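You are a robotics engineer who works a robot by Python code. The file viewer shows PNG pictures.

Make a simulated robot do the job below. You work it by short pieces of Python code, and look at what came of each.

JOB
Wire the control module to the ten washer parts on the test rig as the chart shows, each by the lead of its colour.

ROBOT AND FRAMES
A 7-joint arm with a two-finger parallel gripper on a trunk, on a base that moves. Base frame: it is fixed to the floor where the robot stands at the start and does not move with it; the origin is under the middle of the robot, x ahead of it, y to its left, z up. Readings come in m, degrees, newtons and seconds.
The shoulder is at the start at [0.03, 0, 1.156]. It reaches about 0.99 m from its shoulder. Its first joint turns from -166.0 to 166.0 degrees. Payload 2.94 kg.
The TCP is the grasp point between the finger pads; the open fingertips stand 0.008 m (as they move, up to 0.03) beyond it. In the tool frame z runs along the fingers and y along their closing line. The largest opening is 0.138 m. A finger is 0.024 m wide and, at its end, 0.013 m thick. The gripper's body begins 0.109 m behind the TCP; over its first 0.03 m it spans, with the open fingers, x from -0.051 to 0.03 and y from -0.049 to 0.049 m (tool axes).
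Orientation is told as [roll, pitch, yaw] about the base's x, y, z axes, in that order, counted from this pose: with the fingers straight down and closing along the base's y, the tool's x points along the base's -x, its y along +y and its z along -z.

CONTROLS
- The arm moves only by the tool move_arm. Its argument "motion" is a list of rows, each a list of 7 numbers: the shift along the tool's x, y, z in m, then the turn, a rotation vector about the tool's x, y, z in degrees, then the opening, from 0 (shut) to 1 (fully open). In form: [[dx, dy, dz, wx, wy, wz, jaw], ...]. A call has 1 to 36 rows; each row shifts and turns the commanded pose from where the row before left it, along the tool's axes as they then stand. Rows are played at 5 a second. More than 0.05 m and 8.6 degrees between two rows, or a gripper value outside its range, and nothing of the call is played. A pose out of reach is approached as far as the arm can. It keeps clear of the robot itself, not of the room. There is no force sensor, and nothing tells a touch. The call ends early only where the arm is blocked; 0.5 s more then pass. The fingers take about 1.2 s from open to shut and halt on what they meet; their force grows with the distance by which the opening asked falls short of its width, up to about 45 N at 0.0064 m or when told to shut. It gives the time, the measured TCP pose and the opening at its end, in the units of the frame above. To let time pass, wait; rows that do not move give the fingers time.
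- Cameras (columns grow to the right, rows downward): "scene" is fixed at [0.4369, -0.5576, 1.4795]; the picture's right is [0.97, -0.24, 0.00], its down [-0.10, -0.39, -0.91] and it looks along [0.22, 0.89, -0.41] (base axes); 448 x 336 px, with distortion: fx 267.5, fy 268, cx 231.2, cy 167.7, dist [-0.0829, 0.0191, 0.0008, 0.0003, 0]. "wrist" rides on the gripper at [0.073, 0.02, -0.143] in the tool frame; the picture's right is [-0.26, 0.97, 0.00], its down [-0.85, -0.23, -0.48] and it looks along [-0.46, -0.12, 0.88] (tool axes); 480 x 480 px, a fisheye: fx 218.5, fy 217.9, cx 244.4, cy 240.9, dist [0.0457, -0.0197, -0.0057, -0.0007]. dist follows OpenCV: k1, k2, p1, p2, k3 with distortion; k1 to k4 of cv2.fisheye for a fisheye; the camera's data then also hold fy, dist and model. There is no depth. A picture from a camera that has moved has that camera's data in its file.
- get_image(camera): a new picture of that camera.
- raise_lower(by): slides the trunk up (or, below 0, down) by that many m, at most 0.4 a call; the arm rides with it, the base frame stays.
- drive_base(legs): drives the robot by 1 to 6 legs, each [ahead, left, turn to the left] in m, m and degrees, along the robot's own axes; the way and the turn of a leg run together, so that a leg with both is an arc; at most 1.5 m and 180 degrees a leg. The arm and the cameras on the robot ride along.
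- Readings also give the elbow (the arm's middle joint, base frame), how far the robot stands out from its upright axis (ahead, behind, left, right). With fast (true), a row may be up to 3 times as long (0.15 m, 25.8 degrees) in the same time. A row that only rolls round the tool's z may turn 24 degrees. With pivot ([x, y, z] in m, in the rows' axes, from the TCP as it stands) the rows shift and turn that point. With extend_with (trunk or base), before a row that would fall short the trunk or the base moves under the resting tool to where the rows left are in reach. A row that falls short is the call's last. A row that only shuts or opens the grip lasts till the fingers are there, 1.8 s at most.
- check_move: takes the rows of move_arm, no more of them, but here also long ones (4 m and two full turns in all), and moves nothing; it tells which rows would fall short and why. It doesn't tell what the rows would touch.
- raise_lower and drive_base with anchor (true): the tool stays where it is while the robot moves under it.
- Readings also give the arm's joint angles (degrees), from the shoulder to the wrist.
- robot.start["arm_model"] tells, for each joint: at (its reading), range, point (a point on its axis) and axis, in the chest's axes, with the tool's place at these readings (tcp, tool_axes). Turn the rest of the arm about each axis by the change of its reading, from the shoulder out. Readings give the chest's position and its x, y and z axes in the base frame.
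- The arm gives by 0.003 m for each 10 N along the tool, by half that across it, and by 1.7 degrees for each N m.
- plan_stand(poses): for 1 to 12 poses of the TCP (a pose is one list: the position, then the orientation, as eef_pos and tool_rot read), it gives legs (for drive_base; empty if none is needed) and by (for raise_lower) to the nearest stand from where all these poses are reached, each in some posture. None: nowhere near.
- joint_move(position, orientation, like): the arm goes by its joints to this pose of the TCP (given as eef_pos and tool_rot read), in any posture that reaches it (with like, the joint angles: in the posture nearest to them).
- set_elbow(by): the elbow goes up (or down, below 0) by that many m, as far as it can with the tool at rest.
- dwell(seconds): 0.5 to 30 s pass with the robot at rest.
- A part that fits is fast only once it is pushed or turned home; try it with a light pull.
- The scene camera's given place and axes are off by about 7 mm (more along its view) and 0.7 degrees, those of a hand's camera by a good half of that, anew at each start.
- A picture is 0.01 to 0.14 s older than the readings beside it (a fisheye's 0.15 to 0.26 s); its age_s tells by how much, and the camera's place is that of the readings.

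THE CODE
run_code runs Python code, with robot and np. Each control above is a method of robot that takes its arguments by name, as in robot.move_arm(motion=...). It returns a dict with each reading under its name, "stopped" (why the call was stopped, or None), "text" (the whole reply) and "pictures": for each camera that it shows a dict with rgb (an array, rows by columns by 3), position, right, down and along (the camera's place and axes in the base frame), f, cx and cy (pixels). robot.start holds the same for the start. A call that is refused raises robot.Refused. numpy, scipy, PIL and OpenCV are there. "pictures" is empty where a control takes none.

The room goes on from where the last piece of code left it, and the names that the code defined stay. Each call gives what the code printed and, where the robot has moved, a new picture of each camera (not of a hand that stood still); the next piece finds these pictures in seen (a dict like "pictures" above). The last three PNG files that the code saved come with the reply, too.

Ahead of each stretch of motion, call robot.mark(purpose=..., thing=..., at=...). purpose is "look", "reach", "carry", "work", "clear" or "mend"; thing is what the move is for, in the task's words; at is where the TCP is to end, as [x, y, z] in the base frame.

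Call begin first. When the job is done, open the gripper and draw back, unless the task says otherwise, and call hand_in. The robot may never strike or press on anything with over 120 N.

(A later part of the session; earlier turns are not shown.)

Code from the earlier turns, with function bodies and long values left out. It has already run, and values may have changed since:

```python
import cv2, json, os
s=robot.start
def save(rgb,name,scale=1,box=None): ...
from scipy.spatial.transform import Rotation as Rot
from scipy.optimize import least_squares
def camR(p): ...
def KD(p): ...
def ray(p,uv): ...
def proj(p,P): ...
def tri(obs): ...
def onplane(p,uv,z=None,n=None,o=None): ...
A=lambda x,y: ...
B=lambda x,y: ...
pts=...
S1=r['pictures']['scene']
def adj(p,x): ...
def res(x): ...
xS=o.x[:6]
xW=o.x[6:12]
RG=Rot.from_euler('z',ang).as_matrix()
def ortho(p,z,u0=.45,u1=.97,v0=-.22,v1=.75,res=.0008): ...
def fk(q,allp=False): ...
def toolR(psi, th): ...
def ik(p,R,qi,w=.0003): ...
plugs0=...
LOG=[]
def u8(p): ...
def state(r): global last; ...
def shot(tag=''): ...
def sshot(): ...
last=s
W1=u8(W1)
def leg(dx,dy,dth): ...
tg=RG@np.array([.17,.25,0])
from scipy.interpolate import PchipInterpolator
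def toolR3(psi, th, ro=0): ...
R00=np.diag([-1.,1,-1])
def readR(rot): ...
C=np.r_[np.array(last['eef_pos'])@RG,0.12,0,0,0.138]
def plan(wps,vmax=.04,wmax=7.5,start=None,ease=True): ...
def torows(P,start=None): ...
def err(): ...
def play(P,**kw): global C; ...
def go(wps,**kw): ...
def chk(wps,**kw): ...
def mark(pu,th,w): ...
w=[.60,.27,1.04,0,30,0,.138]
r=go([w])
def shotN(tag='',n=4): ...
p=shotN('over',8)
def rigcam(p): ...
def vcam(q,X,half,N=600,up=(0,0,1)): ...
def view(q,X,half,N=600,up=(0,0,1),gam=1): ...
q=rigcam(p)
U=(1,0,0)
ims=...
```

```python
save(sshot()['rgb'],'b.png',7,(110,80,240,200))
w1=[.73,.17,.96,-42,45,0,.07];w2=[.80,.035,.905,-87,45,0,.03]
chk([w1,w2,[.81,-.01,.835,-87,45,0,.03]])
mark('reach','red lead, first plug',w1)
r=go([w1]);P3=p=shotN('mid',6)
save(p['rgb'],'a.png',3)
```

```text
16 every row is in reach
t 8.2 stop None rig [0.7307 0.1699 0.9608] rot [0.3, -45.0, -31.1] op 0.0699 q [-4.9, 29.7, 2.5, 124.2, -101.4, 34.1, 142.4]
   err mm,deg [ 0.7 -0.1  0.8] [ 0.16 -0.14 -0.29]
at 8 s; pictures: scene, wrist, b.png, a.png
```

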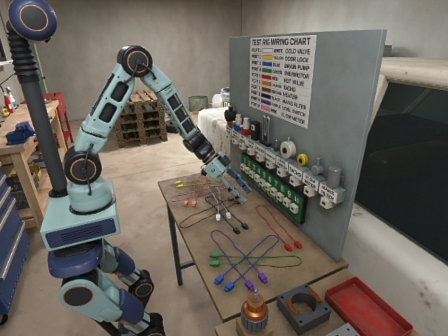

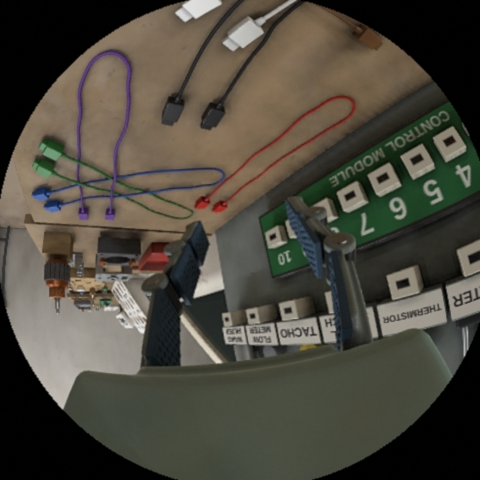

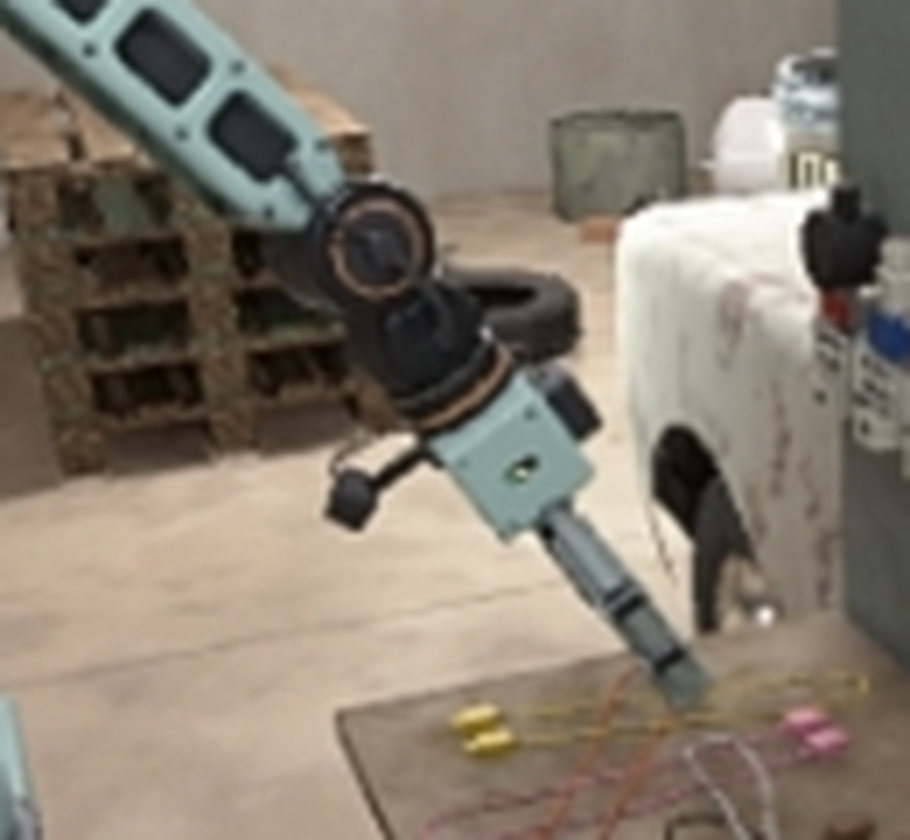

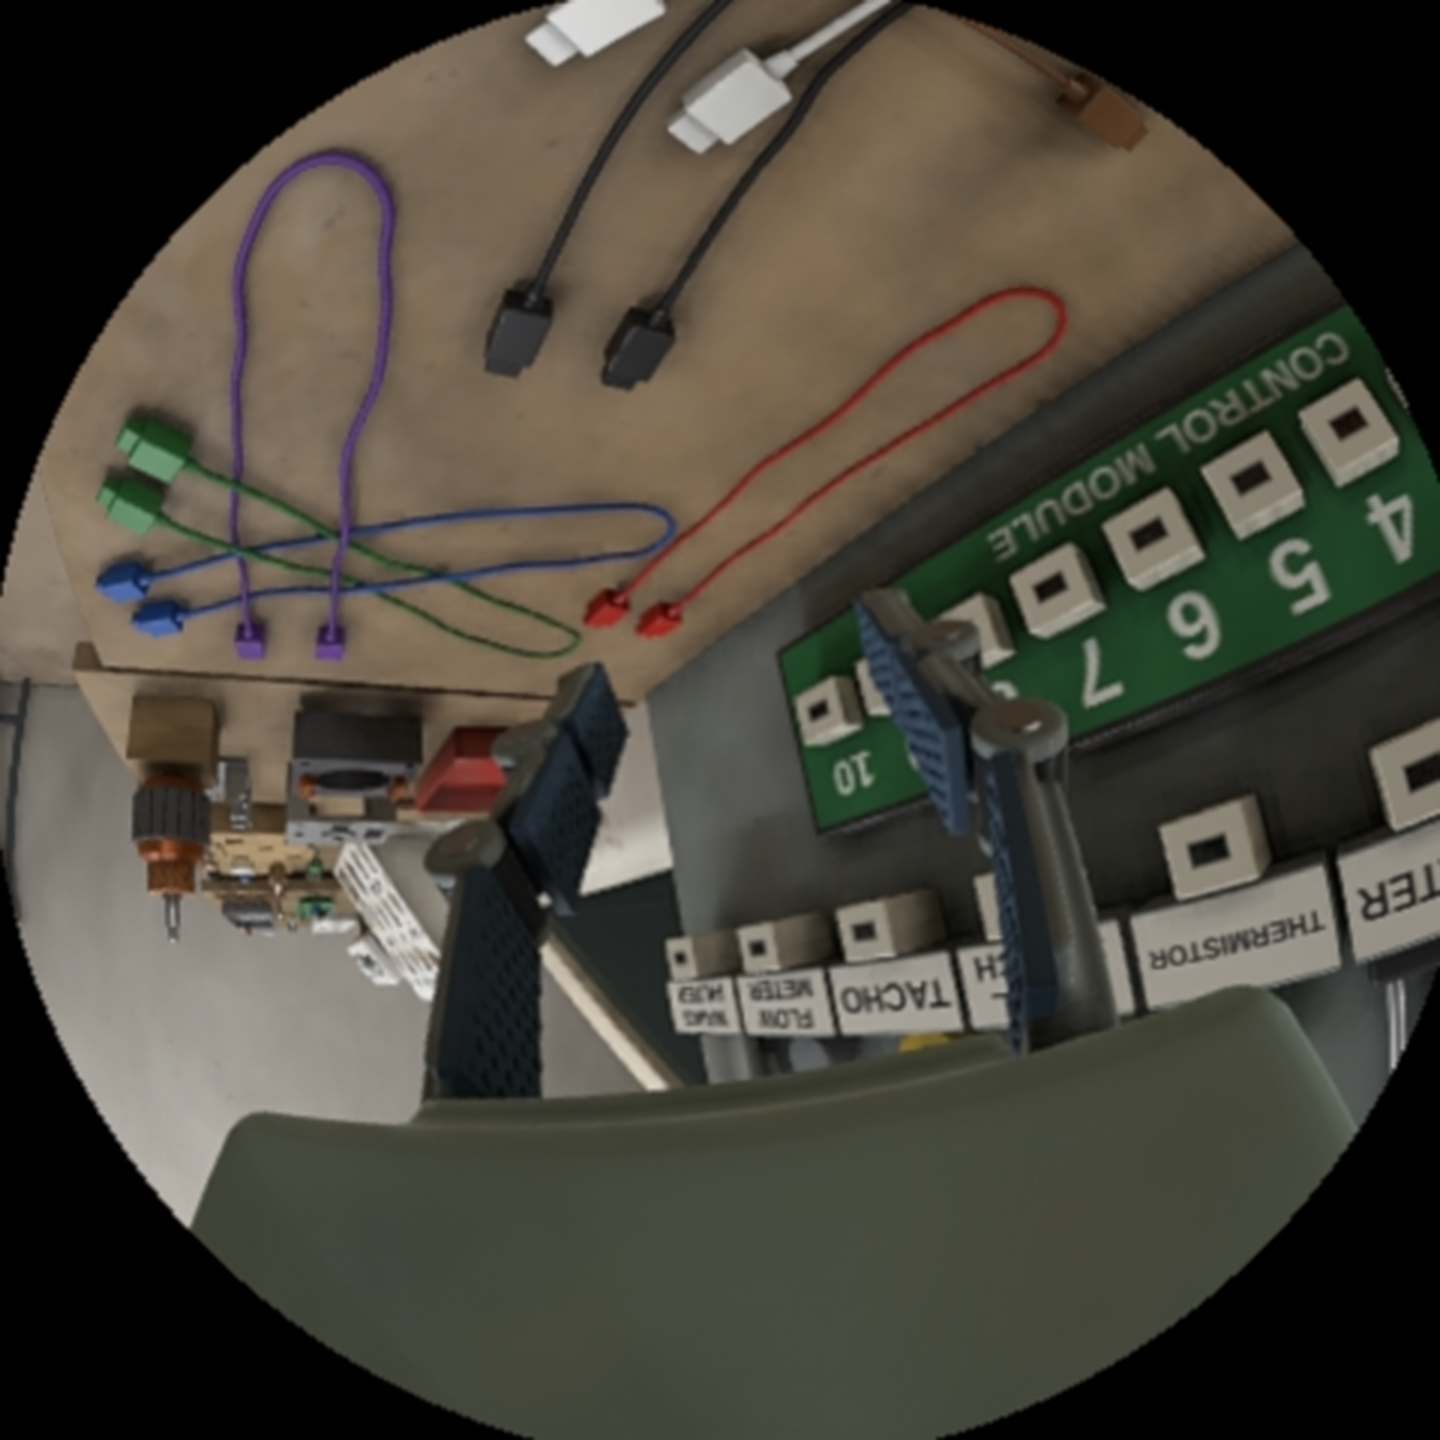

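```python
import time
BF=[((0,1,3,2),(-1,0,0)),((4,6,7,5),(1,0,0)),((0,4,5,1),(0,-1,0)),((2,3,7,6),(0,1,0)),((0,2,6,4),(0,0,-1)),((1,5,7,3),(0,0,1))]
def boxf(lo,hi,R,t,cam,l0):
    V=np.array([[x,y,z] for x in(lo[0],hi[0]) for y in(lo[1],hi[1]) for z in(lo[2],hi[2])])@R.T+t;out=[]
    for i,(ix,n) in enumerate(BF):
        if (cam-V[ix[0]])@(R@np.array(n))>0: out.append((V[list(ix)],l0+i))
    return out
PD=dict(L=.024,W=.018,H=.015,nl=.010,nw=.013,nh=.008,rl=.006,rw=.006)
def plugf(t,R,cam,D=None):   # origin at the body's centre, x toward the nose
    D=D or PD;L=D['L']/2
    b=boxf((-L,-D['W']/2,-D['H']/2),(L,D['W']/2,D['H']/2),R,t,cam,1)
    n=boxf((L,-D['nw']/2,-D['nh']/2),(L+D['nl'],D['nw']/2,D['nh']/2),R,t,cam,7)
    k=boxf((-L-D['rl'],-D['rw']/2,-D['rw']/2),(-L,D['rw']/2,D['rw']/2),R,t,cam,13)
    k2=[(v,19) for v,l in boxf((-L-D['rl']-.01,-.0019,-.0019),(-L-D['rl'],.0019,.0019),R,t,cam,13)]
    x=(cam-t)@R[:,0]
    if x>L: return k2+k+b+n
    if x<-L: return n+b+k+k2
    return n+k2+k+b
SD=dict(W=.031,H=.026,D=.02,hw=.015,hh=.009,hd=.002)
def sockf(t,R,cam,D=None):  # origin at the centre of the front face, x into the socket
    D=D or SD;f=boxf((0,-D['W']/2,-D['H']/2),(D['D'],D['W']/2,D['H']/2),R,t,cam,1)
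    rect=lambda x,w,h:np.array([[x,-w/2,-h/2],[x,w/2,-h/2],[x,w/2,h/2],[x,-w/2,h/2]])@R.T+t
    f.append((rect(0,D['hw'],D['hh']),7));f.append((rect(D['hd'],D['hw'],D['hh']),(8,7)));return f
SS=8
def cover(q,faces,roi,sig=.75,NL=24):
    x0,y0,x1,y1=roi;h,w=y1-y0,x1-x0;Lb=np.zeros((h*SS,w*SS),np.uint8)
    uv=proj(q,np.array([f[0] for f in faces]));pp=np.round((((uv-[x0,y0])+.5)*SS-.5)*16).astype(np.int32)
    for (v,l),a in zip(faces,pp):
        if isinstance(l,tuple):
            m=np.zeros_like(Lb);cv2.fillConvexPoly(m,a,1,8,4);Lb[(m>0)&(Lb==l[1])]=l[0]
        else: cv2.fillConvexPoly(Lb,a,int(l),8,4)
    idx=(np.arange(h*SS)//SS)[:,None]*w+(np.arange(w*SS)//SS)[None,:]
    cv=np.bincount((idx*NL+Lb).ravel(),minlength=h*w*NL).reshape(h,w,NL).astype(np.float32)/SS**2
    return cv2.GaussianBlur(cv,(0,0),sig,borderType=cv2.BORDER_REPLICATE)
class Obs:
    def __init__(s,q,faces,pad=3,mask=None,bgo=2):
        uv=proj(q,np.vstack([f[0] for f in faces]));lo=np.floor(uv.min(0)-pad-2).astype(int);hi=np.ceil(uv.max(0)+pad+3).astype(int)
        H,W=q['rgb'].shape[:2];s.roi=(max(lo[0],0),max(lo[1],0),min(hi[0],W),min(hi[1],H));x0,y0,x1,y1=s.roi
        s.I=q.get('f32',q['rgb'])[y0:y1,x0:x1].astype(np.float32);c=cover(q,faces,s.roi)
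        m=cv2.dilate((c[...,0]<.5).astype(np.uint8),cv2.getStructuringElement(cv2.MORPH_ELLIPSE,(2*pad+1,2*pad+1)))>0
        if mask is not None: m&=mask[y0:y1,x0:x1]
        s.m=m;ys,xs=np.nonzero(m);xs=(xs-xs.mean())/xs.std();ys=(ys-ys.mean())/ys.std()
        s.B=np.array([xs**i*ys**j for i in range(bgo+1) for j in range(bgo+1-i)]).T;s.Y=s.I[m];s.w=np.ones(len(xs))
    def res(s,q,faces,rew=False,sig=.75):
        c=cover(q,faces,s.roi,sig)[s.m];X=np.c_[c[:,1:],c[:,:1]*s.B];Xw=X*s.w[:,None]
        mu=np.zeros((X.shape[1],3));mu[:c.shape[1]-1]=(c[:,1:].sum(1)@s.Y)/c[:,1:].sum()
        co=np.linalg.solve(Xw.T@Xw+.02*np.eye(X.shape[1]),Xw.T@(s.Y*s.w[:,None])+.02*mu);s.fit=X@co;r=s.Y-s.fit
        if rew:
            e=np.linalg.norm(r,axis=1);sc=max(2.5*np.median(e),6);s.w=1/np.sqrt(1+(e/sc)**2)
        return (r*s.w[:,None]).ravel()
    def pic(s,N=240):
        F=s.I.copy();F[s.m]=s.fit;F[~s.m]*=.4;k=N/max(F.shape[:2]);o=np.zeros((N,2*N,3),np.uint8)
        for i,a in enumerate((s.I,F)):
            b=cv2.resize(np.clip(a,0,255).astype(np.uint8),None,fx=k,fy=k,interpolation=cv2.INTER_CUBIC)[:N,:N];o[:b.shape[0],i*N:i*N+b.shape[1]]=b
        return o
def gn(f,x,h,it=8,rew=None):
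    x=np.array(x,float);h=np.array(h,float)
    for k in range(it):
        if rew: rew(x)
        r=f(x);J=np.array([(f(x+e*h)-f(x-e*h))/2 for e in np.eye(len(x))]).T
        d=-np.linalg.solve(J.T@J+1e-3*np.eye(len(x)),J.T@r);d/=max(1,np.abs(d).max()/6)
        best=(r@r,0)
        for a in(1.6,1,.4):
            r2=f(x+a*d*h)
            if r2@r2<best[0]: best=(r2@r2,a)
        x=x+best[1]*d*h
        if np.abs(best[1]*d).max()<.08: break
    f(x);return x,best[0]/len(r),np.sqrt(np.diag(np.linalg.inv(J.T@J+1e-6*np.eye(len(x))))*best[0]/len(r)*6)*h
def sh(q,d): z=dict(q);z['cx']=q['cx']+d[0];z['cy']=q['cy']+d[1];return z
def fitshift(q,faces,X,pad=3,d0=(0,0)):
    d=np.array(d0,float)
    for k in range(2):
        ob=Obs(sh(q,d),faces,pad+1-k)
        d,c,sd=gn(lambda x:ob.res(sh(q,x),faces),d,[.25,.25],rew=(lambda x:ob.res(sh(q,x),faces,True)) if k else None)
    return proj(q,X)+d,c,ob
def grid(ims,n):
    ims=list(ims)+[np.zeros_like(ims[0])]*(-len(ims)%n);return np.vstack([np.hstack(ims[i:i+n]) for i in range(0,len(ims),n)])
Rz=lambda a:Rot.from_euler('z',a,degrees=True).as_matrix()
VW=[rigcam(p) for p in LOG]
OBJ={}
for k,v in plugs0.items():
    for i,(a,b,c) in enumerate(v):
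        OBJ[k+str(i)]=dict(t=np.array([a,b,.8185])-.004*Rz(c)[:,0],psi=c,kind='p')
for i in range(10): OBJ['P%d'%(i+1)]=dict(t=np.array([.875,.467-.0468*i,.9255]),psi=0,kind='s')
PN=['drain','cold','hot','door','heater','therm','level','tacho','flow','mains']
for i,k in enumerate(PN): OBJ[k]=dict(t=np.array([.873,.625-.0813*i,1.038]),psi=0,kind='s')
def facesof(o,q): return (plugf if o['kind']=='p' else sockf)(o['t'],Rz(o['psi']),q['position'])
def overlay(q,objs,sc=3):
    im=cv2.resize(q['rgb'],None,fx=sc,fy=sc,interpolation=cv2.INTER_CUBIC)
    for o in objs:
        for v,l in facesof(o,q): cv2.polylines(im,[np.round(((proj(q,v)+.5)*sc-.5)*16).astype(np.int32)],True,(0,255,255),1,cv2.LINE_AA,4)
    return im
save(overlay(adj(VW[2],xW),OBJ.values()),'a.png');save(overlay(adj(VW[3],xW),OBJ.values()),'b.png')
```

```text
at 8 s; pictures: a.png, b.png
```

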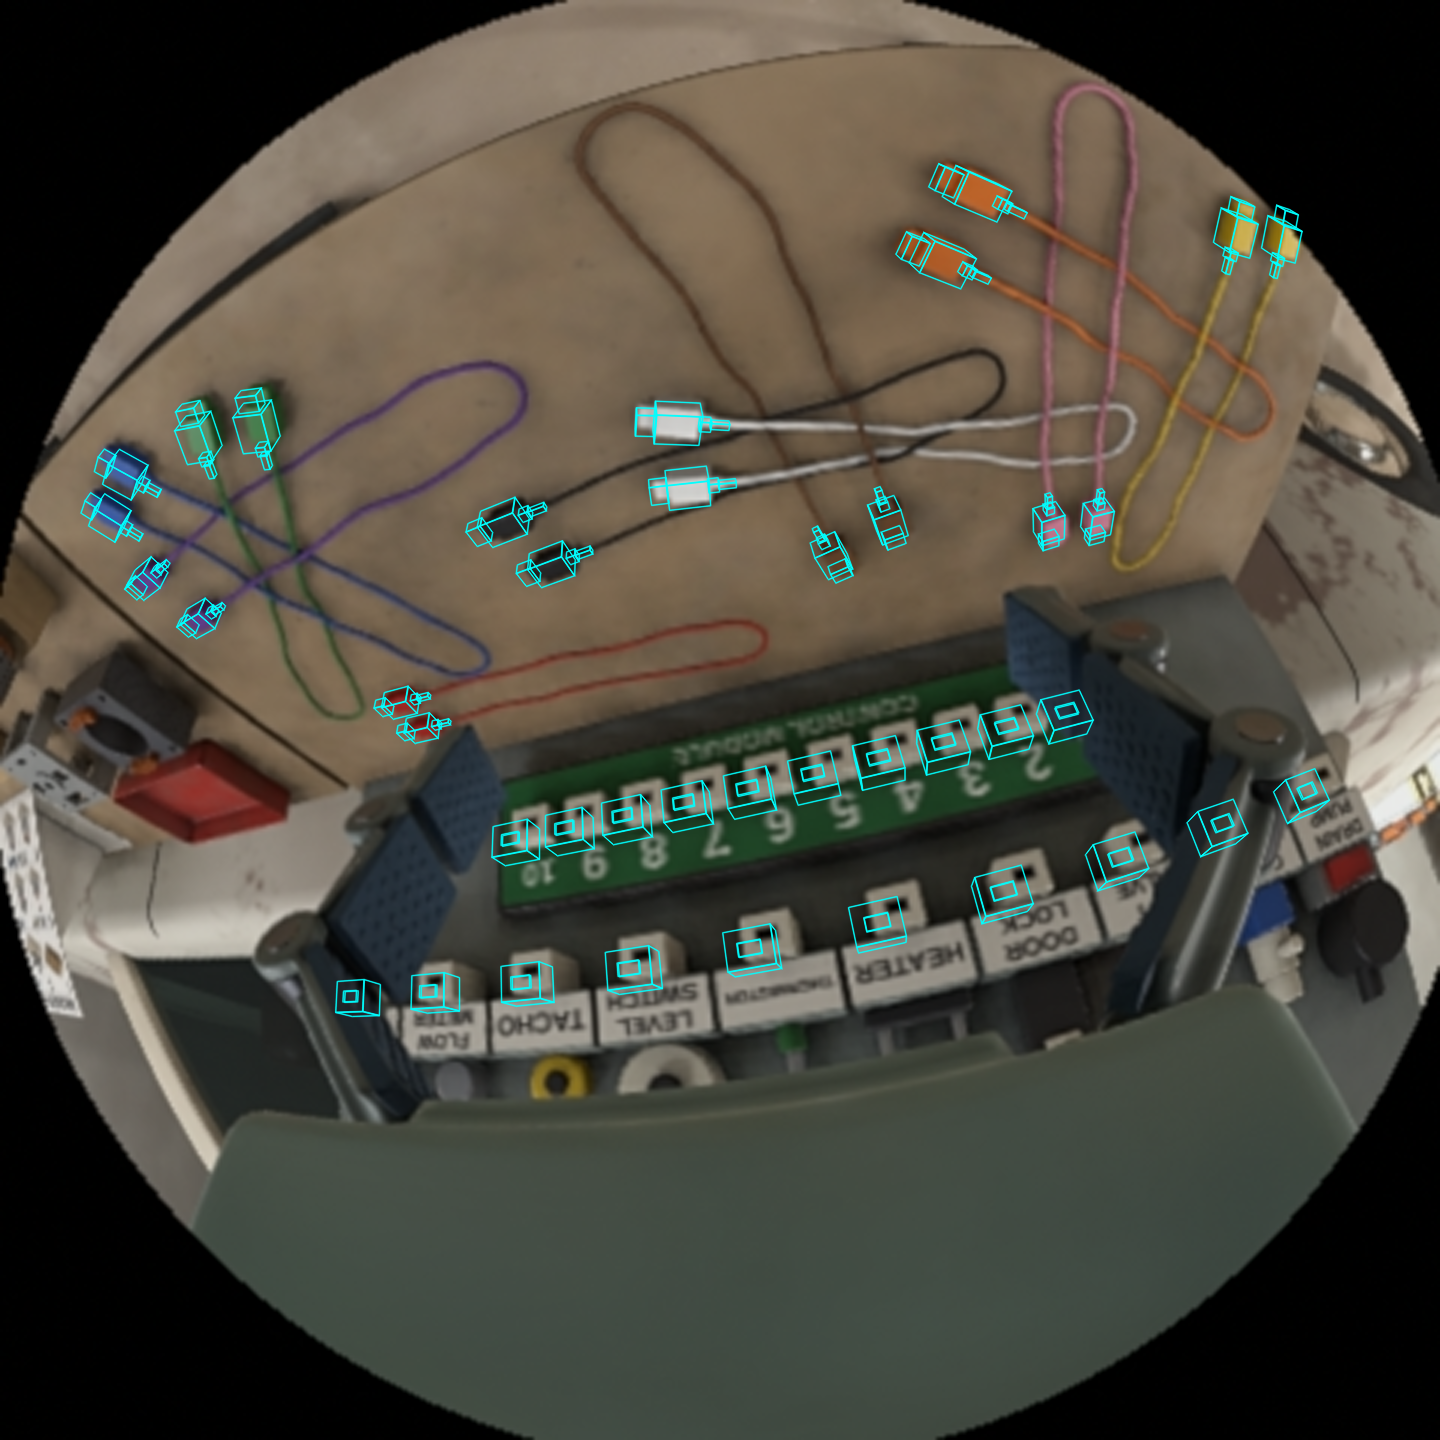

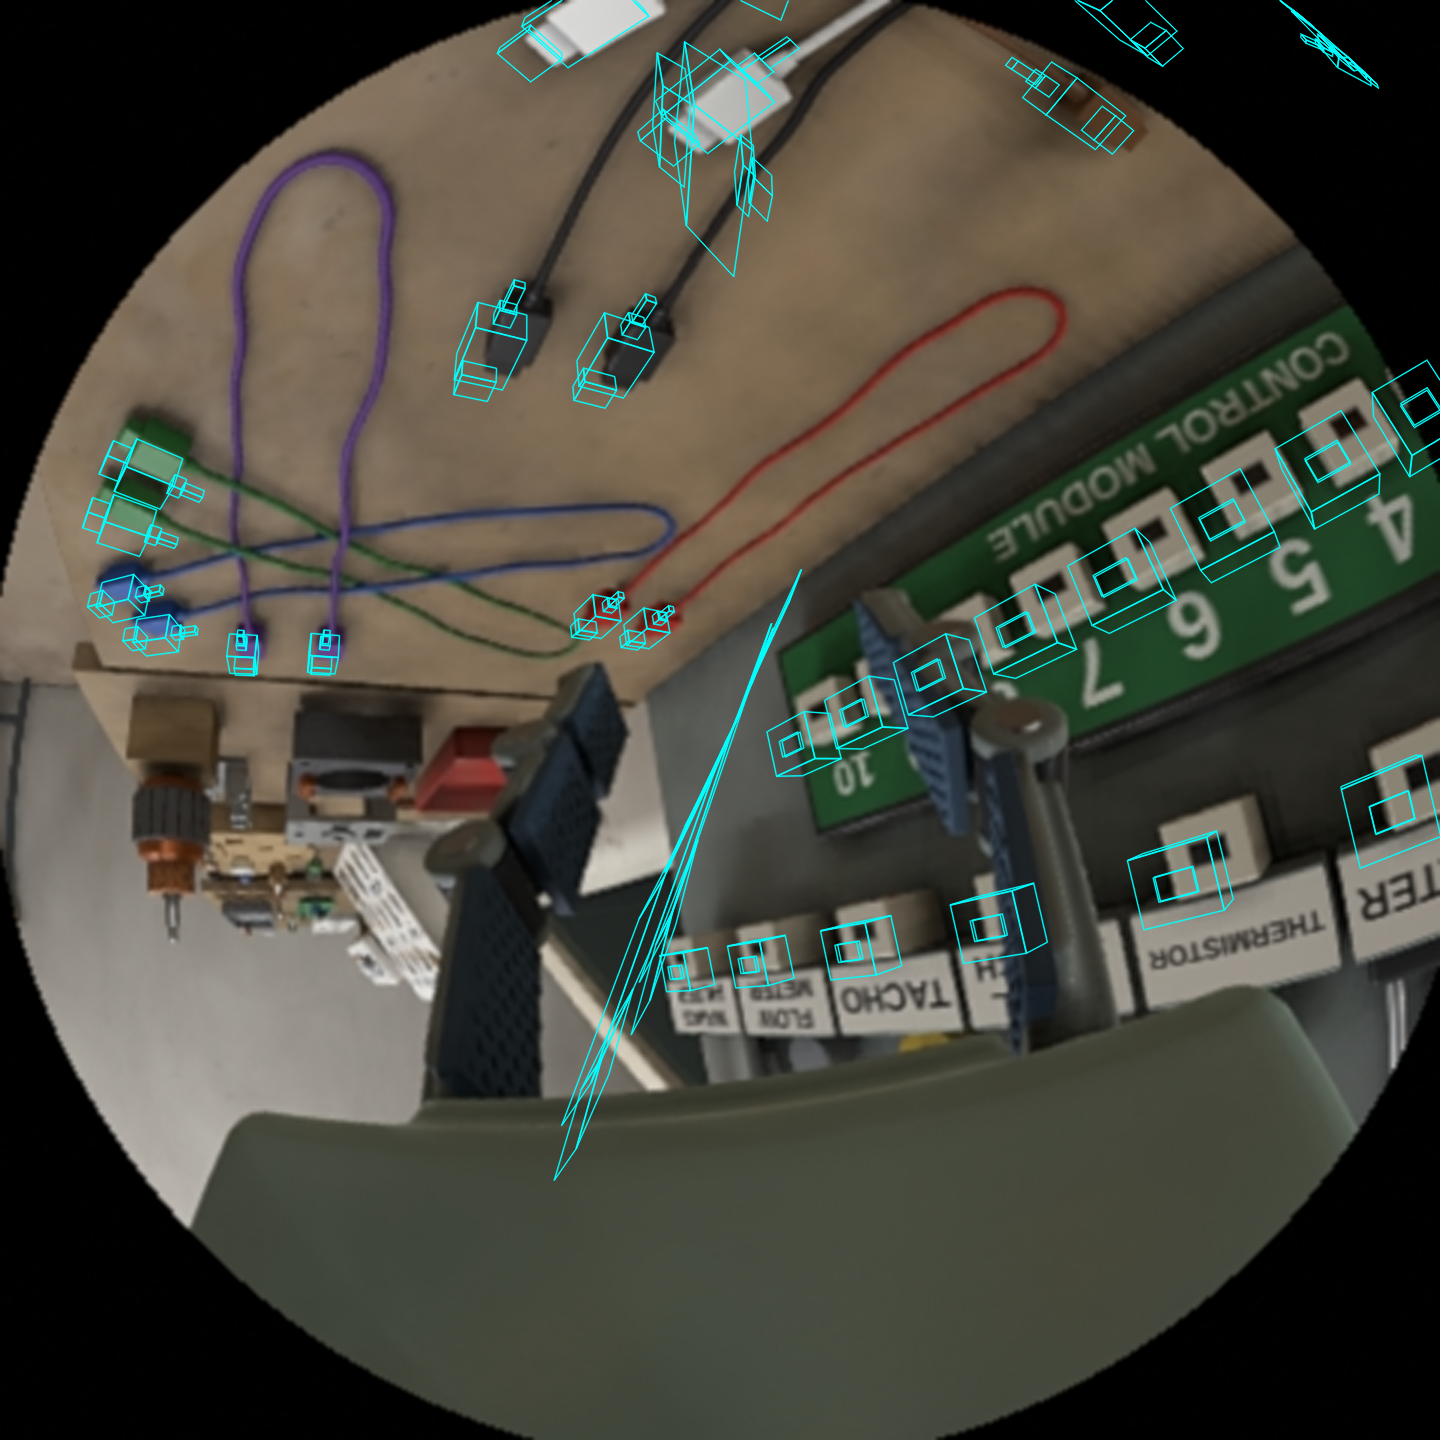

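```python
sc=lambda k:(lambda x,y:((x+.5)/k-.5,(y+.5)/k-.5))
m1,m2=sc(2.5),sc(3)
OB=[]  # (view, name, uv, sigma)
nm={'green1':'green0','green2':'green1','blue1':'blue0','blue2':'blue1','purp1':'purple0','purp2':'purple1','red1':'red0','red2':'red1','wh1':'white0','wh2':'white1','or1':'orange0','or2':'orange1','ye1':'yellow0','ye2':'yellow1','pk1':'pink0','pk2':'pink1','br1':'brown0','port10':'P10','port9':'P9','mains':'mains','flow':'flow','tacho':'tacho'}
for k,n in nm.items(): OB+=[('S',n,A(*pts[k][0]),.7),(0,n,B(*pts[k][1]),.7)]
for n,uv in {'green0':(521,436),'green1':(490,436),'blue0':(442,441),'blue1':(423,461),'purple0':(424,502),'purple1':(441,533),'black0':(609,507),'black1':(623,531),'white0':(682,467),'white1':(684,499),'orange0':(788,378),'orange1':(777,403),'yellow0':(925,368),'yellow1':(901,372),'brown0':(771,522),'brown1':(749,541),'red0':(524,608),'red1':(531,631),'P10':(587,669),'P9':(619,662),'P8':(651,655),'P7':(683,648),'P6':(716,640),'P5':(748,632),'P4':(779,625),'P3':(811,618),'mains':(468,739),'flow':(526,728),'tacho':(588,717),'level':(653,704),'therm':(717,690),'heater':(781,674),'door':(846,657)}.items(): OB.append((1,n,m1(*uv),.7))
for n,uv in {'green0':(263,418),'green1':(203,430),'blue0':(130,466),'blue1':(113,510),'purple0':(151,575),'purple1':(203,615),'black0':(511,518),'black1':(557,561),'white0':(678,419),'white1':(688,485),'orange0':(980,193),'orange1':(942,259),'yellow1':(1238,232),'brown0':(893,518),'brown1':(839,553),'red0':(402,699),'red1':(426,726),'pink0':(1097,518),'pink1':(1052,526),
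 'P10':(531,824),'P9':(584,813),'P8':(643,801),'P7':(704,787),'P6':(768,772),'P5':(833,757),'P4':(897,742),'P3':(961,727),'P2':(1022,712),'flow':(434,981),'tacho':(530,971),'level':(642,956),'therm':(766,933),'heater':(897,906),'door':(1023,874),'drain':(1322,776)}.items(): OB.append((2,n,m2(*uv),.7))
for n,uv in {'green0':(162,447),'green1':(136,505),'blue0':(127,580),'blue1':(162,617),'purple0':(250,640),'purple1':(330,640),'black0':(520,328),'black1':(640,345),'white1':(738,100),'red0':(607,609),'red1':(659,619),'P10':(819,710),'P7':(1050,587),'P6':(1148,535),'P5':(1250,479),'P4':(1349,424),'mains':(681,958),'flow':(757,947),'tacho':(863,931),'therm':(1207,851)}.items(): OB.append((3,n,m2(*uv),.7))
SR=rigcam(u8(S1));DV={}
def cam(v,xw=None,dv=None):
    if v=='S': return adj(SR,xS)
    return adj(VW[v],(xW if xw is None else xw)+(DV.get(v,np.zeros(6)) if dv is None else dv))
def BA(OB,flat=True):
    global xW,xS,ZP
    names=sorted({o[1] for o in OB});vs=sorted({o[0] for o in OB if o[0]!='S'});ni={n:i for i,n in enumerate(names)}
    G={v:(np.array([ni[o[1]] for o in OB if o[0]==v]),np.array([o[2] for o in OB if o[0]==v]),np.array([o[3] for o in OB if o[0]==v])) for v in {o[0] for o in OB}}
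    isp=np.array([OBJ[n]['kind']=='p' for n in names]);X0=np.array([OBJ[n]['t'] for n in names]);nv=len(vs)
    def f(x,out=False):
        X=x[13+6*nv:].reshape(-1,3);r=[];o={}
        for v,(i,uv,sg) in G.items():
            q=adj(SR,x[6:12]) if v=='S' else adj(VW[v],x[:6]+x[13+6*vs.index(v):19+6*vs.index(v)])
            e=(proj(q,X[i])-uv);o[v]=e;r.append((e/sg[:,None]).ravel())
        if out: return o
        dv=x[13:13+6*nv].reshape(-1,6)
        return np.r_[np.concatenate(r),x[:3]/.005,x[3:6]/.003,x[6:9]/.008,x[9:12]/.006,(dv[:,:3]/.0017).ravel(),(dv[:,3:]/.0006).ravel(),(X[isp,2]-x[12])/.0004,((X-X0)/.05).ravel()]
    o=least_squares(f,np.r_[xW,xS,.815,np.zeros(6*nv),X0.ravel()],loss='soft_l1',f_scale=2,x_scale=.001);x=o.x
    xW=x[:6];xS=x[6:12];ZP=x[12]
    for i,v in enumerate(vs): DV[v]=x[13+6*i:19+6*i]
    for n,X in zip(names,x[13+6*nv:].reshape(-1,3)): OBJ[n]['t']=X.copy()
    sd=np.sqrt(np.diag(np.linalg.inv(o.jac.T@o.jac)))
    print('xW',xW,'sd',sd[:6],'\nxS',xS,'ZP',ZP,sd[12]);e=f(x,True)
    for v in e: print(v,len(e[v]),'rms',np.sqrt((e[v]**2).mean()).round(2),DV.get(v),[(names[i],d.round(1)) for i,d in zip(G[v][0],e[v]) if np.abs(d).max()>.9])
BA(OB)
for k,o in OBJ.items(): print(k,o['t'])
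```

```text
xW [-0.0032  0.0067 -0.0015 -0.0004  0.0039  0.0025] sd [0.0025 0.002  0.0025 0.0017 0.0024 0.0018] 
xS [-0.0094 -0.0064  0.0043 -0.0036  0.0016 -0.0083] ZP 0.8111881334159537 0.0028461058846155005
0 22 rms 0.54 [ 0.0007  0.0005  0.0003  0.0002 -0.0001  0.0002] [('P10', array([ 0.6, -2.1])), ('P9', array([ 0.3, -1.9])), ('mains', array([-0.3, -0.9]))]
1 33 rms 0.31 [-0.0011 -0.0015  0.0006 -0.0003  0.0002 -0.0002] [('green0', array([-0.3,  1. ]))]
2 35 rms 0.26 [-0.0003  0.0007  0.0011  0.0003 -0.0002  0.0002] [('green0', array([ 1. , -0.4]))]
3 20 rms 0.29 [ 0.0004  0.0008 -0.0029 -0.0002  0.0002 -0.0001] []
S 22 rms 0.39 None [('P10', array([ 1. , -0.5])), ('mains', array([ 0.2, -1.1])), ('tacho', array([-0.2,  1. ]))]
white0 [0.6611 0.2584 0.8112]
white1 [0.7081 0.2513 0.8112]
black0 [0.692  0.1436 0.8111]
black1 [0.736  0.1539 0.8112]
red0 [ 0.8202 -0.0314  0.8113]
red1 [ 0.8619 -0.0354  0.8113]
purple0 [ 0.6083 -0.1202  0.8112]
purple1 [ 0.6607 -0.1125  0.8112]
blue0 [ 0.5329 -0.0587  0.8111]
blue1 [ 0.5499 -0.0987  0.8111]
green0 [0.5615 0.0496 0.8111]
green1 [0.546  0.0093 0.8113]
orange0 [0.5669 0.4324 0.8112]
orange1 [0.6007 0.4103 0.8112]
yellow0 [0.5855 0.6497 0.8112]
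yellow1 [0.5868 0.6072 0.8112]
pink0 [0.8149 0.5338 0.8112]
pink1 [0.8147 0.496  0.8112]
brown0 [0.7747 0.3725 0.8112]
brown1 [0.7958 0.3335 0.8112]
P1 [0.875  0.467  0.9255]
P2 [0.8701 0.432  0.9242]
P3 [0.8912 0.3914 0.9132]
P4 [0.89   0.3436 0.913 ]
P5 [0.8898 0.2958 0.9129]
P6 [0.8907 0.248  0.9124]
P7 [0.8929 0.1996 0.9112]
P8 [0.89   0.1524 0.9138]
P9 [0.8918 0.1032 0.9122]
P10 [0.8933 0.0548 0.9107]
drain [0.864  0.6351 1.0372]
cold [0.873  0.5437 1.038 ]
hot [0.873  0.4624 1.038 ]
door [0.8817 0.3981 1.0315]
heater [0.8833 0.3139 1.031 ]
therm [0.8827 0.2294 1.0316]
level [0.8824 0.1459 1.0317]
tacho [0.8824 0.0606 1.0318]
flow [ 0.8819 -0.0232  1.0313]
mains [ 0.8818 -0.1071  1.0313]
at 8 s; pictures: none, as the robot has not moved
```

```python
for i in (0,1): OBJ['P%d'%(i+1)]['t']=np.array([.891,.3914+.048*(2-i),.913])
for i in range(3): OBJ[PN[i]]['t']=np.array([.8825,.3981+.0843*(3-i),1.0313])
t0=time.time()
sel=[(2,'orange0'),(2,'orange1'),(2,'white0'),(2,'yellow1'),(3,'black0'),(3,'black1'),(3,'white1'),(3,'green0')]
ks=list(PD);loc={}
def fitplug(q,t,psi,D=None,pad=3,mask=None,it=2):
    x=np.r_[t[:2],psi];ff=lambda x:plugf(np.r_[x[:2],t[2]],Rz(x[2]),q['position'],D);px=np.linalg.norm(t-q['position'])/q['f']
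    for k in range(it):
        ob=Obs(q,ff(x),pad+(1 if k==0 else 0),mask);x,c,sd=gn(lambda x:ob.res(q,ff(x)),x,[.25*px,.25*px,.25*px/.015*57],rew=(lambda x:ob.res(q,ff(x),True)) if k else None)
    return x,c,sd,ob
for rep in range(2):
    obs=[]
    for v,n in sel:
        x=loc.get((v,n),np.r_[OBJ[n]['t'][:2],OBJ[n]['psi']]);x,c,sd,ob=fitplug(cam(v),np.r_[x[:2],ZP],x[2]);loc[(v,n)]=x;obs.append(ob)
    cs=[cam(v) for v,n in sel]
    f=lambda d:np.concatenate([ob.res(q,plugf(np.r_[loc[k][:2],ZP],Rz(loc[k][2]),q['position'],dict(zip(ks,d)))) for ob,k,q in zip(obs,sel,cs)])
    d,c,sd=gn(f,[PD[k] for k in ks],[.0003]*8);PD=dict(zip(ks,d));print(d*1000,c,sd*1000,time.time()-t0)
print(loc)
save(grid([o.pic() for o in obs],2),'a.png')
save(grid([view(cam(3),OBJ[n]['t'],.03,400)['rgb'] for n in('P4','P5','P6','therm')]+[view(cam(2),OBJ[n]['t'],.03,400)['rgb'] for n in('P4','P5','heater','therm')],4),'b.png')
```

```text
[23.8507 17.8392 14.4635  9.6341 13.215   8.1005  6.9119  5.6932] 33.59665883582871 [0.0555 0.0384 0.0715 0.0529 0.0841 0.1167 0.0954 0.0621] 1.2410955429077148
[23.8426 17.7669 14.1383  9.5168 13.3002  7.9959  7.5759  5.4123] 32.25637609487961 [0.0584 0.0383 0.0601 0.0498 0.0749 0.1186 0.0896 0.0591] 2.062584161758423
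{(2, 'orange0'): array([   0.5646,    0.43  , -120.4051]), (2, 'orange1'): array([   0.5979,    0.408 , -122.8918]), (2, 'white0'): array([   0.6598,    0.2585, -117.1434]), (2, 'yellow1'): array([  0.5863,   0.6054, 173.9161]), (3, 'black0'): array([  0.6914,   0.1446, -85.311 ]), (3, 'black1'): array([  0.7355,   0.1549, -85.4204]), (3, 'white1'): array([   0.7066,    0.2527, -103.031 ]), (3, 'green0'): array([   0.5617,    0.0495, -208.5563])}
at 8 s; pictures: a.png, b.png
```

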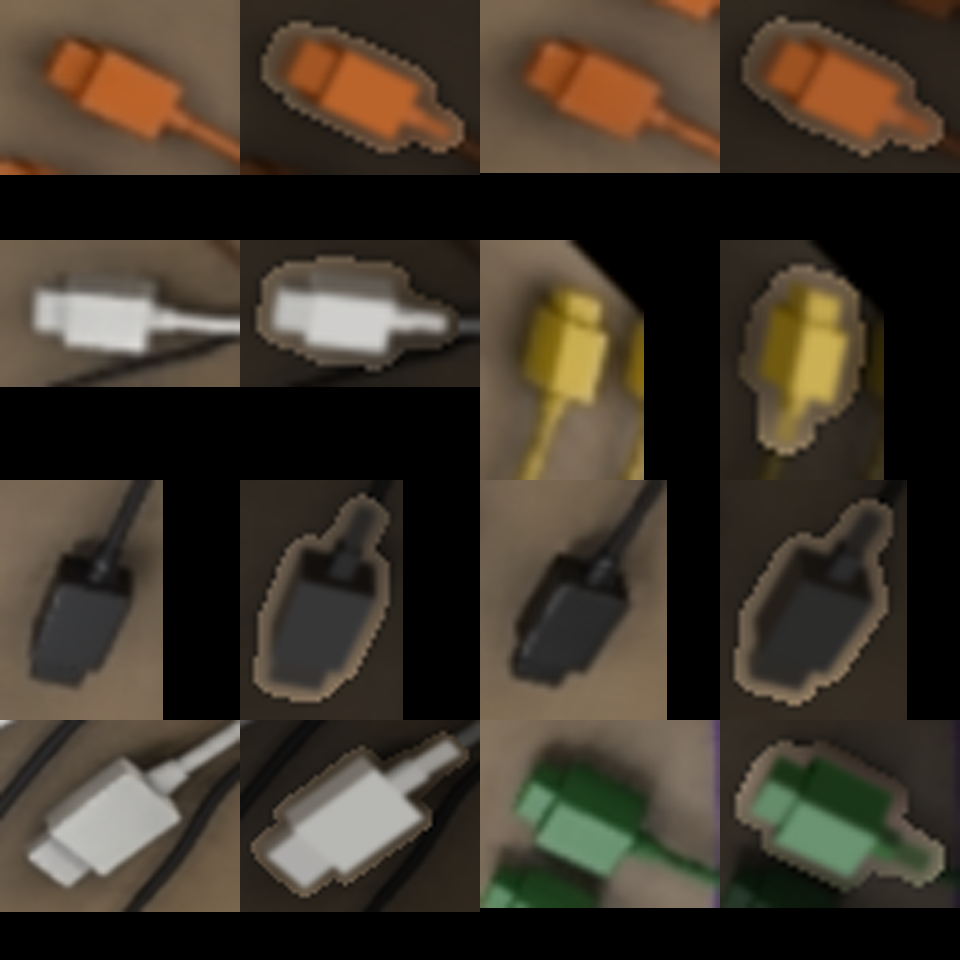

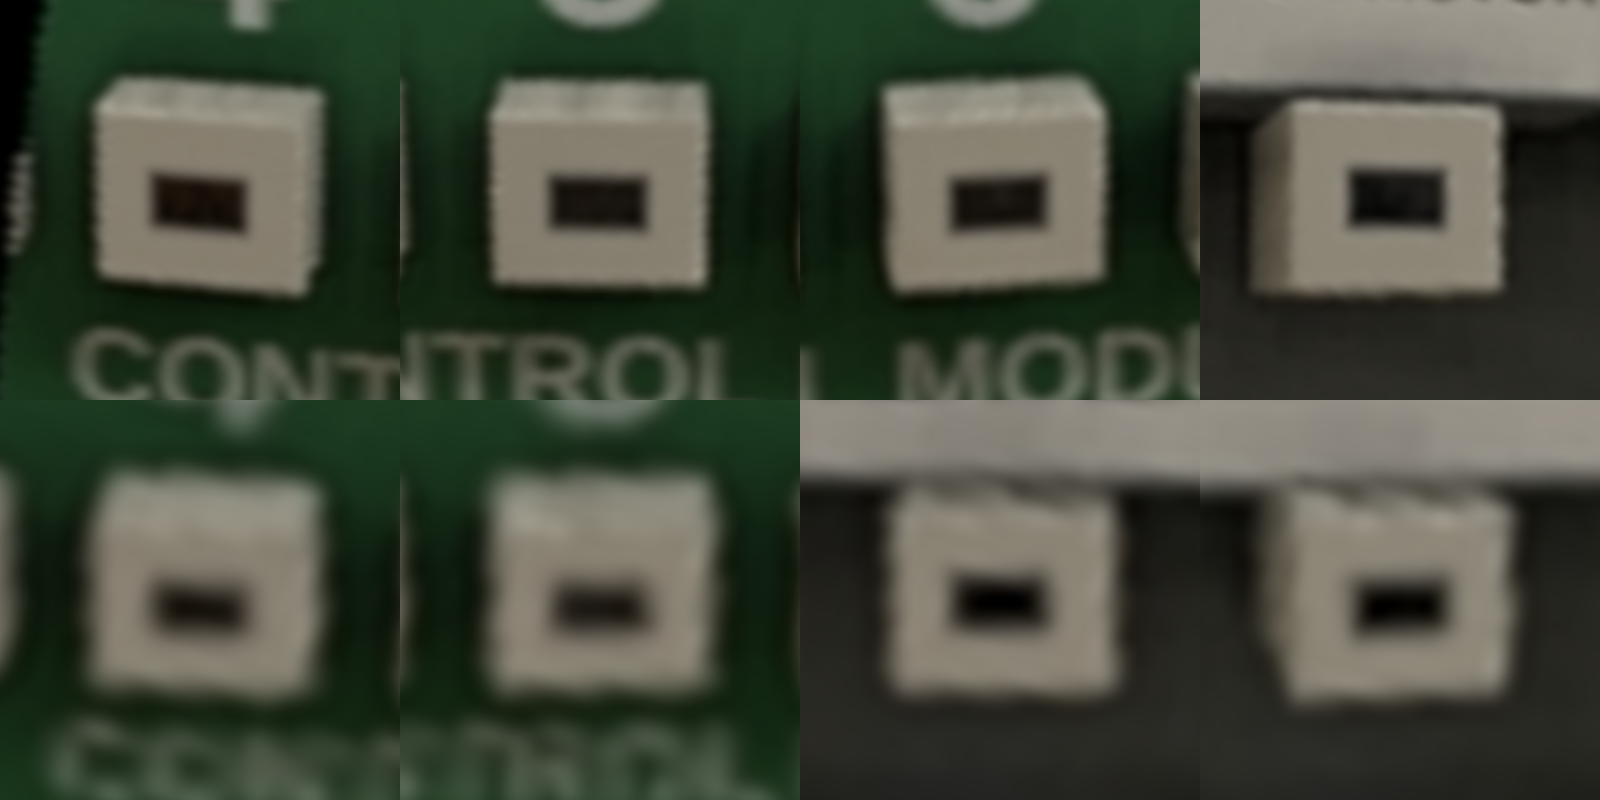

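```python
PD=dict(L=.024,W=.018,H=.014,nl=.0097,nw=.0133,nh=.008,rl=.0075,rw=.0054)
HD=[.0145,.009]
def rect(t,R,w,h,x=0): return np.array([[x,-w/2,-h/2],[x,w/2,-h/2],[x,w/2,h/2],[x,-w/2,h/2]])@R.T+t
def holef(t,R=np.eye(3),hd=None): hd=HD if hd is None else hd;return [(rect(t,R,*hd),1)]
def polymask(q,V):
    m=np.zeros(q['rgb'].shape[:2],np.uint8);cv2.fillConvexPoly(m,np.round(proj(q,V)*16).astype(np.int32),1,8,4);return m>0
def fithole(q,t,size=False,mask=None):
    x=np.r_[0,0,HD] if size else np.zeros(2);px=np.linalg.norm(t-q['position'])/q['f']
    ff=lambda x:holef(t+np.r_[0,x[:2]],hd=x[2:] if size else None)
    for k in range(3):
        m=polymask(q,rect(t+np.r_[0,x[:2]],np.eye(3),.032-2.6*px,.027-2.6*px))
        if mask is not None: m&=mask
        ob=Obs(q,ff(x),3,m,bgo=0);x,c,sd=gn(lambda x:ob.res(q,ff(x)),x,[.25*px]*len(x))
    return t+np.r_[0,x[:2]],x[2:],c,ob
for n in('P4','P5','P6','P7','therm'): print(n,fithole(cam(3),OBJ[n]['t'],True)[:3])
for rep in range(2):
    OB2=[o for o in OB if o[0]=='S' and OBJ[o[1]]['kind']=='p'];pics=[]
    for n,o in OBJ.items():
        if o['kind']=='p':
            vv=[v for v,m,_,_ in OB if m==n and v in(2,3)]
            if vv: o['psi']=np.mean([fitplug(cam(v),o['t'],o['psi'])[0][2] for v in vv])
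    for v,n,uv,sg in OB:
        if v=='S': continue
        q=cam(v);o=OBJ[n]
        if o['kind']=='p':
            uv2,c,ob=fitshift(q,facesof(o,q),o['t']);OB2.append((v,n,uv2,.2 if v>1 else .25))
        elif v>1 and n not in('P2','drain'):
            X,_,c,ob=fithole(q,o['t']);OB2.append((v,n,proj(q,X),.15))
        elif v<2:
            uv2,c,ob=fitshift(q,sockf(o['t'],np.eye(3),q['position'],dict(W=.032,H=.027,D=.012 if n[0]=='P' else .02,hw=.0145,hh=.009,hd=0)),o['t'],pad=1);OB2.append((v,n,uv2,.4))
    BA(OB2)
for k,o in OBJ.items(): print(k,o['t'],round(o['psi'],1))
```

```text
P4 (array([0.89  , 0.3438, 0.9123]), array([0.0143, 0.0083]), np.float64(7.044935907620337))
P5 (array([0.8898, 0.2961, 0.9124]), array([0.0144, 0.0083]), np.float64(6.2842595994573065))
P6 (array([0.8907, 0.2482, 0.9119]), array([0.0145, 0.0083]), np.float64(6.712193300449604))
P7 (array([0.8929, 0.1996, 0.911 ]), array([0.0144, 0.0082]), np.float64(5.794802147980897))
therm (array([0.8827, 0.2299, 1.0319]), array([0.0145, 0.0085]), np.float64(15.518977958050828))
xW [-0.0012  0.0072 -0.0024 -0.0007  0.0042  0.003 ] sd [0.0018 0.0018 0.0021 0.0014 0.0021 0.0017] 
xS [-0.0083 -0.0094  0.0028 -0.0031  0.0039 -0.0003] ZP 0.8127372611272 0.0025964740425919682
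0 22 rms 0.16 [-0.0003  0.0006  0.001   0.0003  0.0001  0.0002] []
1 33 rms 0.12 [-0.001  -0.0016  0.0005 -0.0001  0.0001 -0.0004] []
2 33 rms 0.09 [0.0003 0.0002 0.0012 0.0005 0.0001 0.0001] []
3 20 rms 0.09 [ 0.0009  0.0015 -0.0055 -0.0007 -0.0002  0.0002] []
S 17 rms 0.34 None [('pink0', array([-1.1, -0.1]))]
xW [-0.0011  0.0074 -0.0023 -0.0008  0.0043  0.0029] sd [0.0018 0.0018 0.0021 0.0014 0.0021 0.0017] 
xS [-0.0083 -0.0093  0.0028 -0.0032  0.0038 -0.0002] ZP 0.8129030852829174 0.0026062032386842287
0 22 rms 0.16 [-0.0002  0.0006  0.0009  0.0003  0.0001  0.0002] []
1 33 rms 0.11 [-0.0009 -0.0017  0.0006 -0.0002  0.0001 -0.0004] []
2 33 rms 0.09 [0.0003 0.0002 0.0012 0.0005 0.0001 0.0001] []
3 20 rms 0.09 [ 0.0008  0.0015 -0.0055 -0.0007 -0.0002  0.0002] []
S 17 rms 0.34 None [('pink0', array([-1.1, -0.1]))]
white0 [0.6585 0.2585 0.8129] -117.0
white1 [0.7048 0.2522 0.813 ] -103.9
black0 [0.6901 0.1453 0.8129] -84.7
black1 [0.7335 0.1558 0.8129] -85.2
red0 [ 0.8181 -0.028   0.813 ] -90.2
red1 [ 0.8593 -0.0315  0.8132] -92.3
purple0 [ 0.6081 -0.1176  0.8126] -85.1
purple1 [ 0.6598 -0.111   0.8131] -85.7
blue0 [ 0.5322 -0.0572  0.8131] -156.1
blue1 [ 0.5504 -0.0957  0.8126] -155.9
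green0 [0.5616 0.0493 0.8124] -208.1
green1 [0.5462 0.0104 0.8131] -211.7
orange0 [0.564  0.4293 0.8129] -120.4
orange1 [0.5972 0.4074 0.8129] -122.9
yellow0 [0.5859 0.6484 0.8129] 175
yellow1 [0.5853 0.6036 0.8129] 173.4
pink0 [0.8075 0.531  0.8129] 7.6
pink1 [0.8098 0.4941 0.8129] 12.8
brown0 [0.7734 0.3717 0.8129] 9.2
brown1 [0.7941 0.3333 0.8129] 16.8
P1 [0.891  0.4874 0.913 ] 0
P2 [0.891  0.4394 0.913 ] 0
P3 [0.8912 0.3919 0.9102] 0
P4 [0.8905 0.3437 0.9106] 0
P5 [0.891  0.2957 0.9103] 0
P6 [0.8908 0.2478 0.9104] 0
P7 [0.8911 0.1997 0.9102] 0
P8 [0.8923 0.1515 0.9094] 0
P9 [0.891  0.1037 0.9103] 0
P10 [0.8906 0.056  0.9105] 0
drain [0.8825 0.651  1.0313] 0
cold [0.8825 0.5667 1.0313] 0
hot [0.8825 0.4824 1.0313] 0
door [0.8796 0.3976 1.0309] 0
heater [0.8807 0.3138 1.0305] 0
therm [0.8808 0.2299 1.0305] 0
level [0.8803 0.1459 1.0305] 0
tacho [0.8803 0.0621 1.0304] 0
flow [ 0.8802 -0.0216  1.0303] 0
mains [ 0.88   -0.1055  1.0302] 0
at 8 s; pictures: none, as the robot has not moved
```

```python
for q in VW:
    Rt=readR(q['read']['tool_rot']);pt=np.array(q['read']['eef_pos'])@RG
    print(Rt.T@(q['position']-pt),(Rt.T@camR(q)).T.ravel())
MN=dict(VW[2]);
Rm=Rot.from_matrix([readR(q['read']['tool_rot']).T@camR(q) for q in VW]).mean().as_matrix()
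tm=np.mean([readR(q['read']['tool_rot']).T@(q['position']-np.array(q['read']['eef_pos'])@RG) for q in VW],0)
print(tm,Rm.T)
def toolcam(q,xw=None):
    z=dict(q);z['position']=tm.copy();z['right'],z['down'],z['along']=Rm.T;return adj(z,xW if xw is None else xw)
def draw(v,lines,col=(0,255,255)):
    im=np.ascontiguousarray(v['rgb'])
    for L in lines: cv2.polylines(im,[np.round(proj(v,np.array(L,float))*16).astype(np.int32)],True,col,1,cv2.LINE_AA,4)
    return im
ims=[]
for vi,op,tip in((2,.138,.008),(3,.07,.025)):
    tc=toolcam(VW[vi])
    for sg in(-1,1):
        y=sg*op/2;v=view(tc,(0,y,tip-.015),.03,600,(0,0,1),.6)
        ims.append(draw(v,[[(-.012,y,tip),(.012,y,tip),(.012,y,tip-.03),(-.012,y,tip-.03)],[(.012,y,tip),(.012,y+sg*.013,tip)]]))
save(grid(ims,2),'a.png')
```

```text
[ 0.0729  0.021  -0.1418] [-0.2624  0.965   0.0023 -0.8489 -0.2297 -0.4761 -0.4589 -0.1268  0.8794]
[ 0.0716  0.0194 -0.1424] [-0.2609  0.9655 -0.0023 -0.8496 -0.2307 -0.4745 -0.4585 -0.1219  0.8803]
[ 0.0722  0.0201 -0.1442] [-0.2616  0.9652  0.002  -0.8505 -0.2295 -0.4732 -0.4563 -0.1255  0.8809]
[ 0.0714  0.0205 -0.1435] [-0.2615  0.9652 -0.002  -0.8493 -0.2311 -0.4746 -0.4586 -0.1224  0.8802]
[ 0.072   0.0202 -0.143 ] [[-0.2616  0.9652  0.    ]
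 [-0.8496 -0.2302 -0.4746]
 [-0.4581 -0.1242  0.8802]]
at 8 s; pictures: a.png
```

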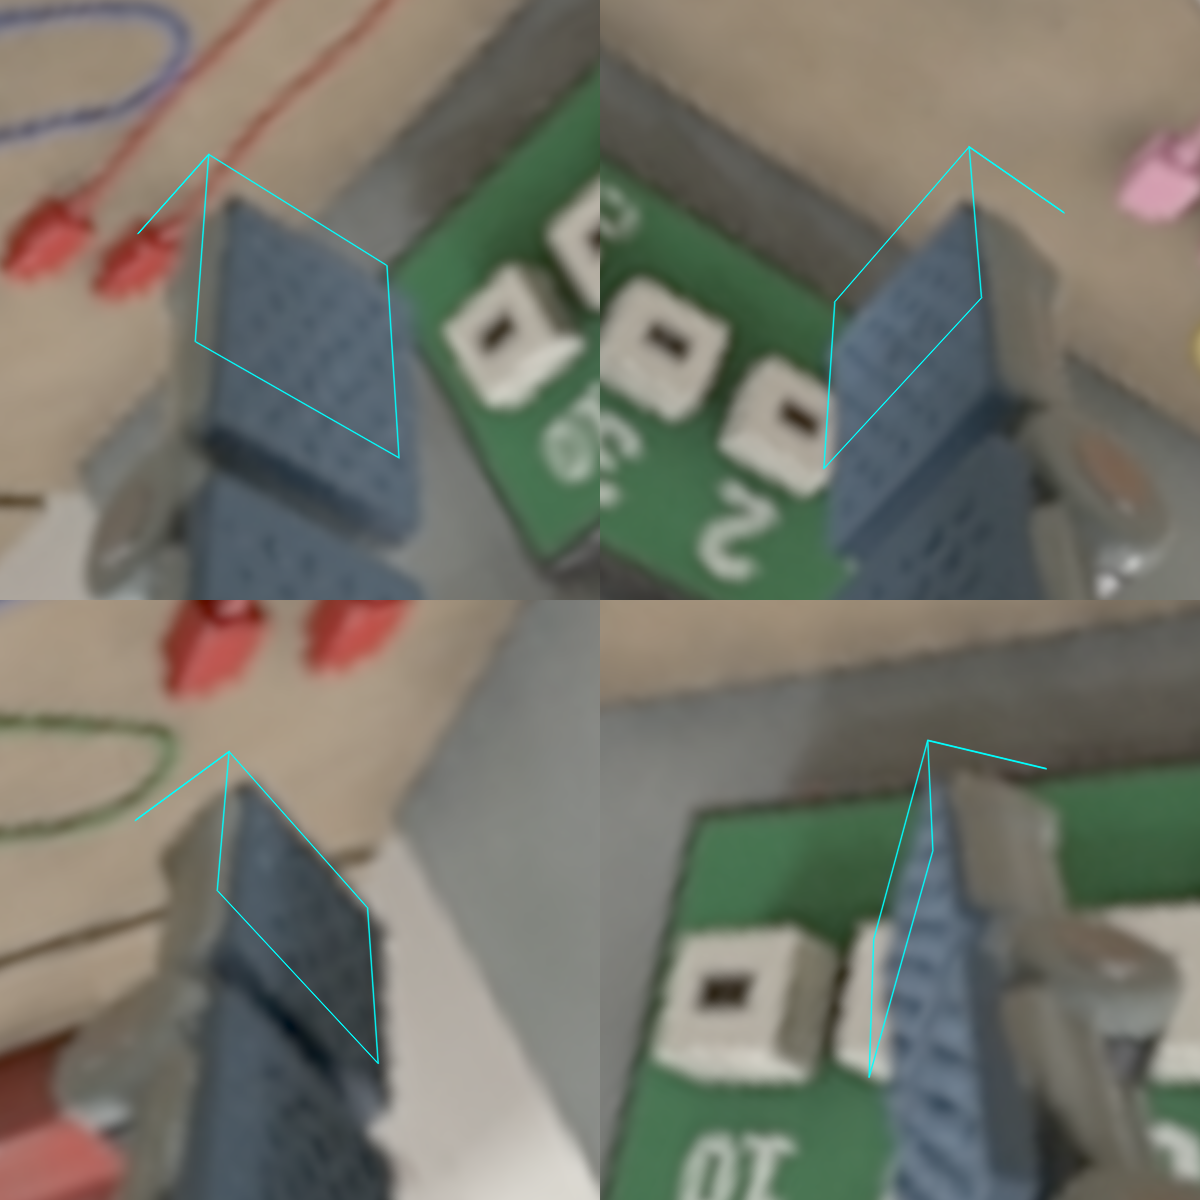

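```python
FP=[]
for vi,op,tip,sg,off,cs in((2,.1379,.008,-1,(0,0),[(232,198),(212,432),(418,312),(422,535)]),(2,.1379,.008,1,(600,0),[(968,200),(988,398),(828,345),(830,540)]),(3,.0699,.025,-1,(0,600),[(243,783),(222,957),(390,935),(390,1090)]),(3,.0699,.025,1,(600,600),[(945,770),(965,915),(888,965),(885,1105)])):
    tc=toolcam(VW[vi]);v=vcam(tc,(0,sg*(.138 if vi==2 else .07)/2,tip-.015),.03,600,(0,0,1))
    for (sx,e),c in zip(((1,0),(1,1),(-1,0),(-1,1)),cs):
        FP.append((vi,op,sg,sx,e,proj(tc,tc['position']+ray(v,np.array(c)-off))))
def fres(xw,y):
    tc=toolcam(VW[2],xw)
    return np.concatenate([(proj(tc,[sx*y[0],sg*op/2,(y[1] if vi==2 else y[2])-e*y[3]])-uv)/.7 for vi,op,sg,sx,e,uv in FP])
o=least_squares(lambda x:np.r_[fres(np.r_[xW[:3],x[:3]],x[3:])],np.r_[xW[3:],.012,.008,.025,.03],x_scale=.001);print(o.x,np.std(o.fun))
o=least_squares(lambda x:np.r_[fres(np.r_[xW[:3],x[:3]],x[3:]),(x[4]-.0075)/.0005,x[:3]/.003],np.r_[xW[3:],.012,.008,.025,.03],x_scale=.001);print(o.x,np.std(o.fun),o.fun.round(1))
print(toolcam(VW[2],np.r_[xW[:3],o.x[:3]])['position'],toolcam(VW[2])['position'])
```

```text
[-0.0024 -0.1092  0.2125  0.0111  0.2377  0.2579  0.0323] 1.832167661066636
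[-0.0024  0.0002  0.0094  0.0111  0.0073  0.0275  0.0325] 1.8133570807582344 [-0.9  0.2  1.4 -0.9 -2.4 -2.7 -1.  -0.9  1.   0.2 -1.6 -0.8  2.6 -1.2  1.6  1.7  1.4 -0.5  4.1 -1.9 -1.  -2.3 -0.1  2.6 -1.   1.8 -4.1  0.6 -0.7  0.1  0.9
  3.6 -0.5 -0.8  0.1  3.1]
[ 0.0682  0.0167 -0.1347] [ 0.0672  0.0181 -0.1424]
at 8 s; pictures: none, as the robot has not moved
```

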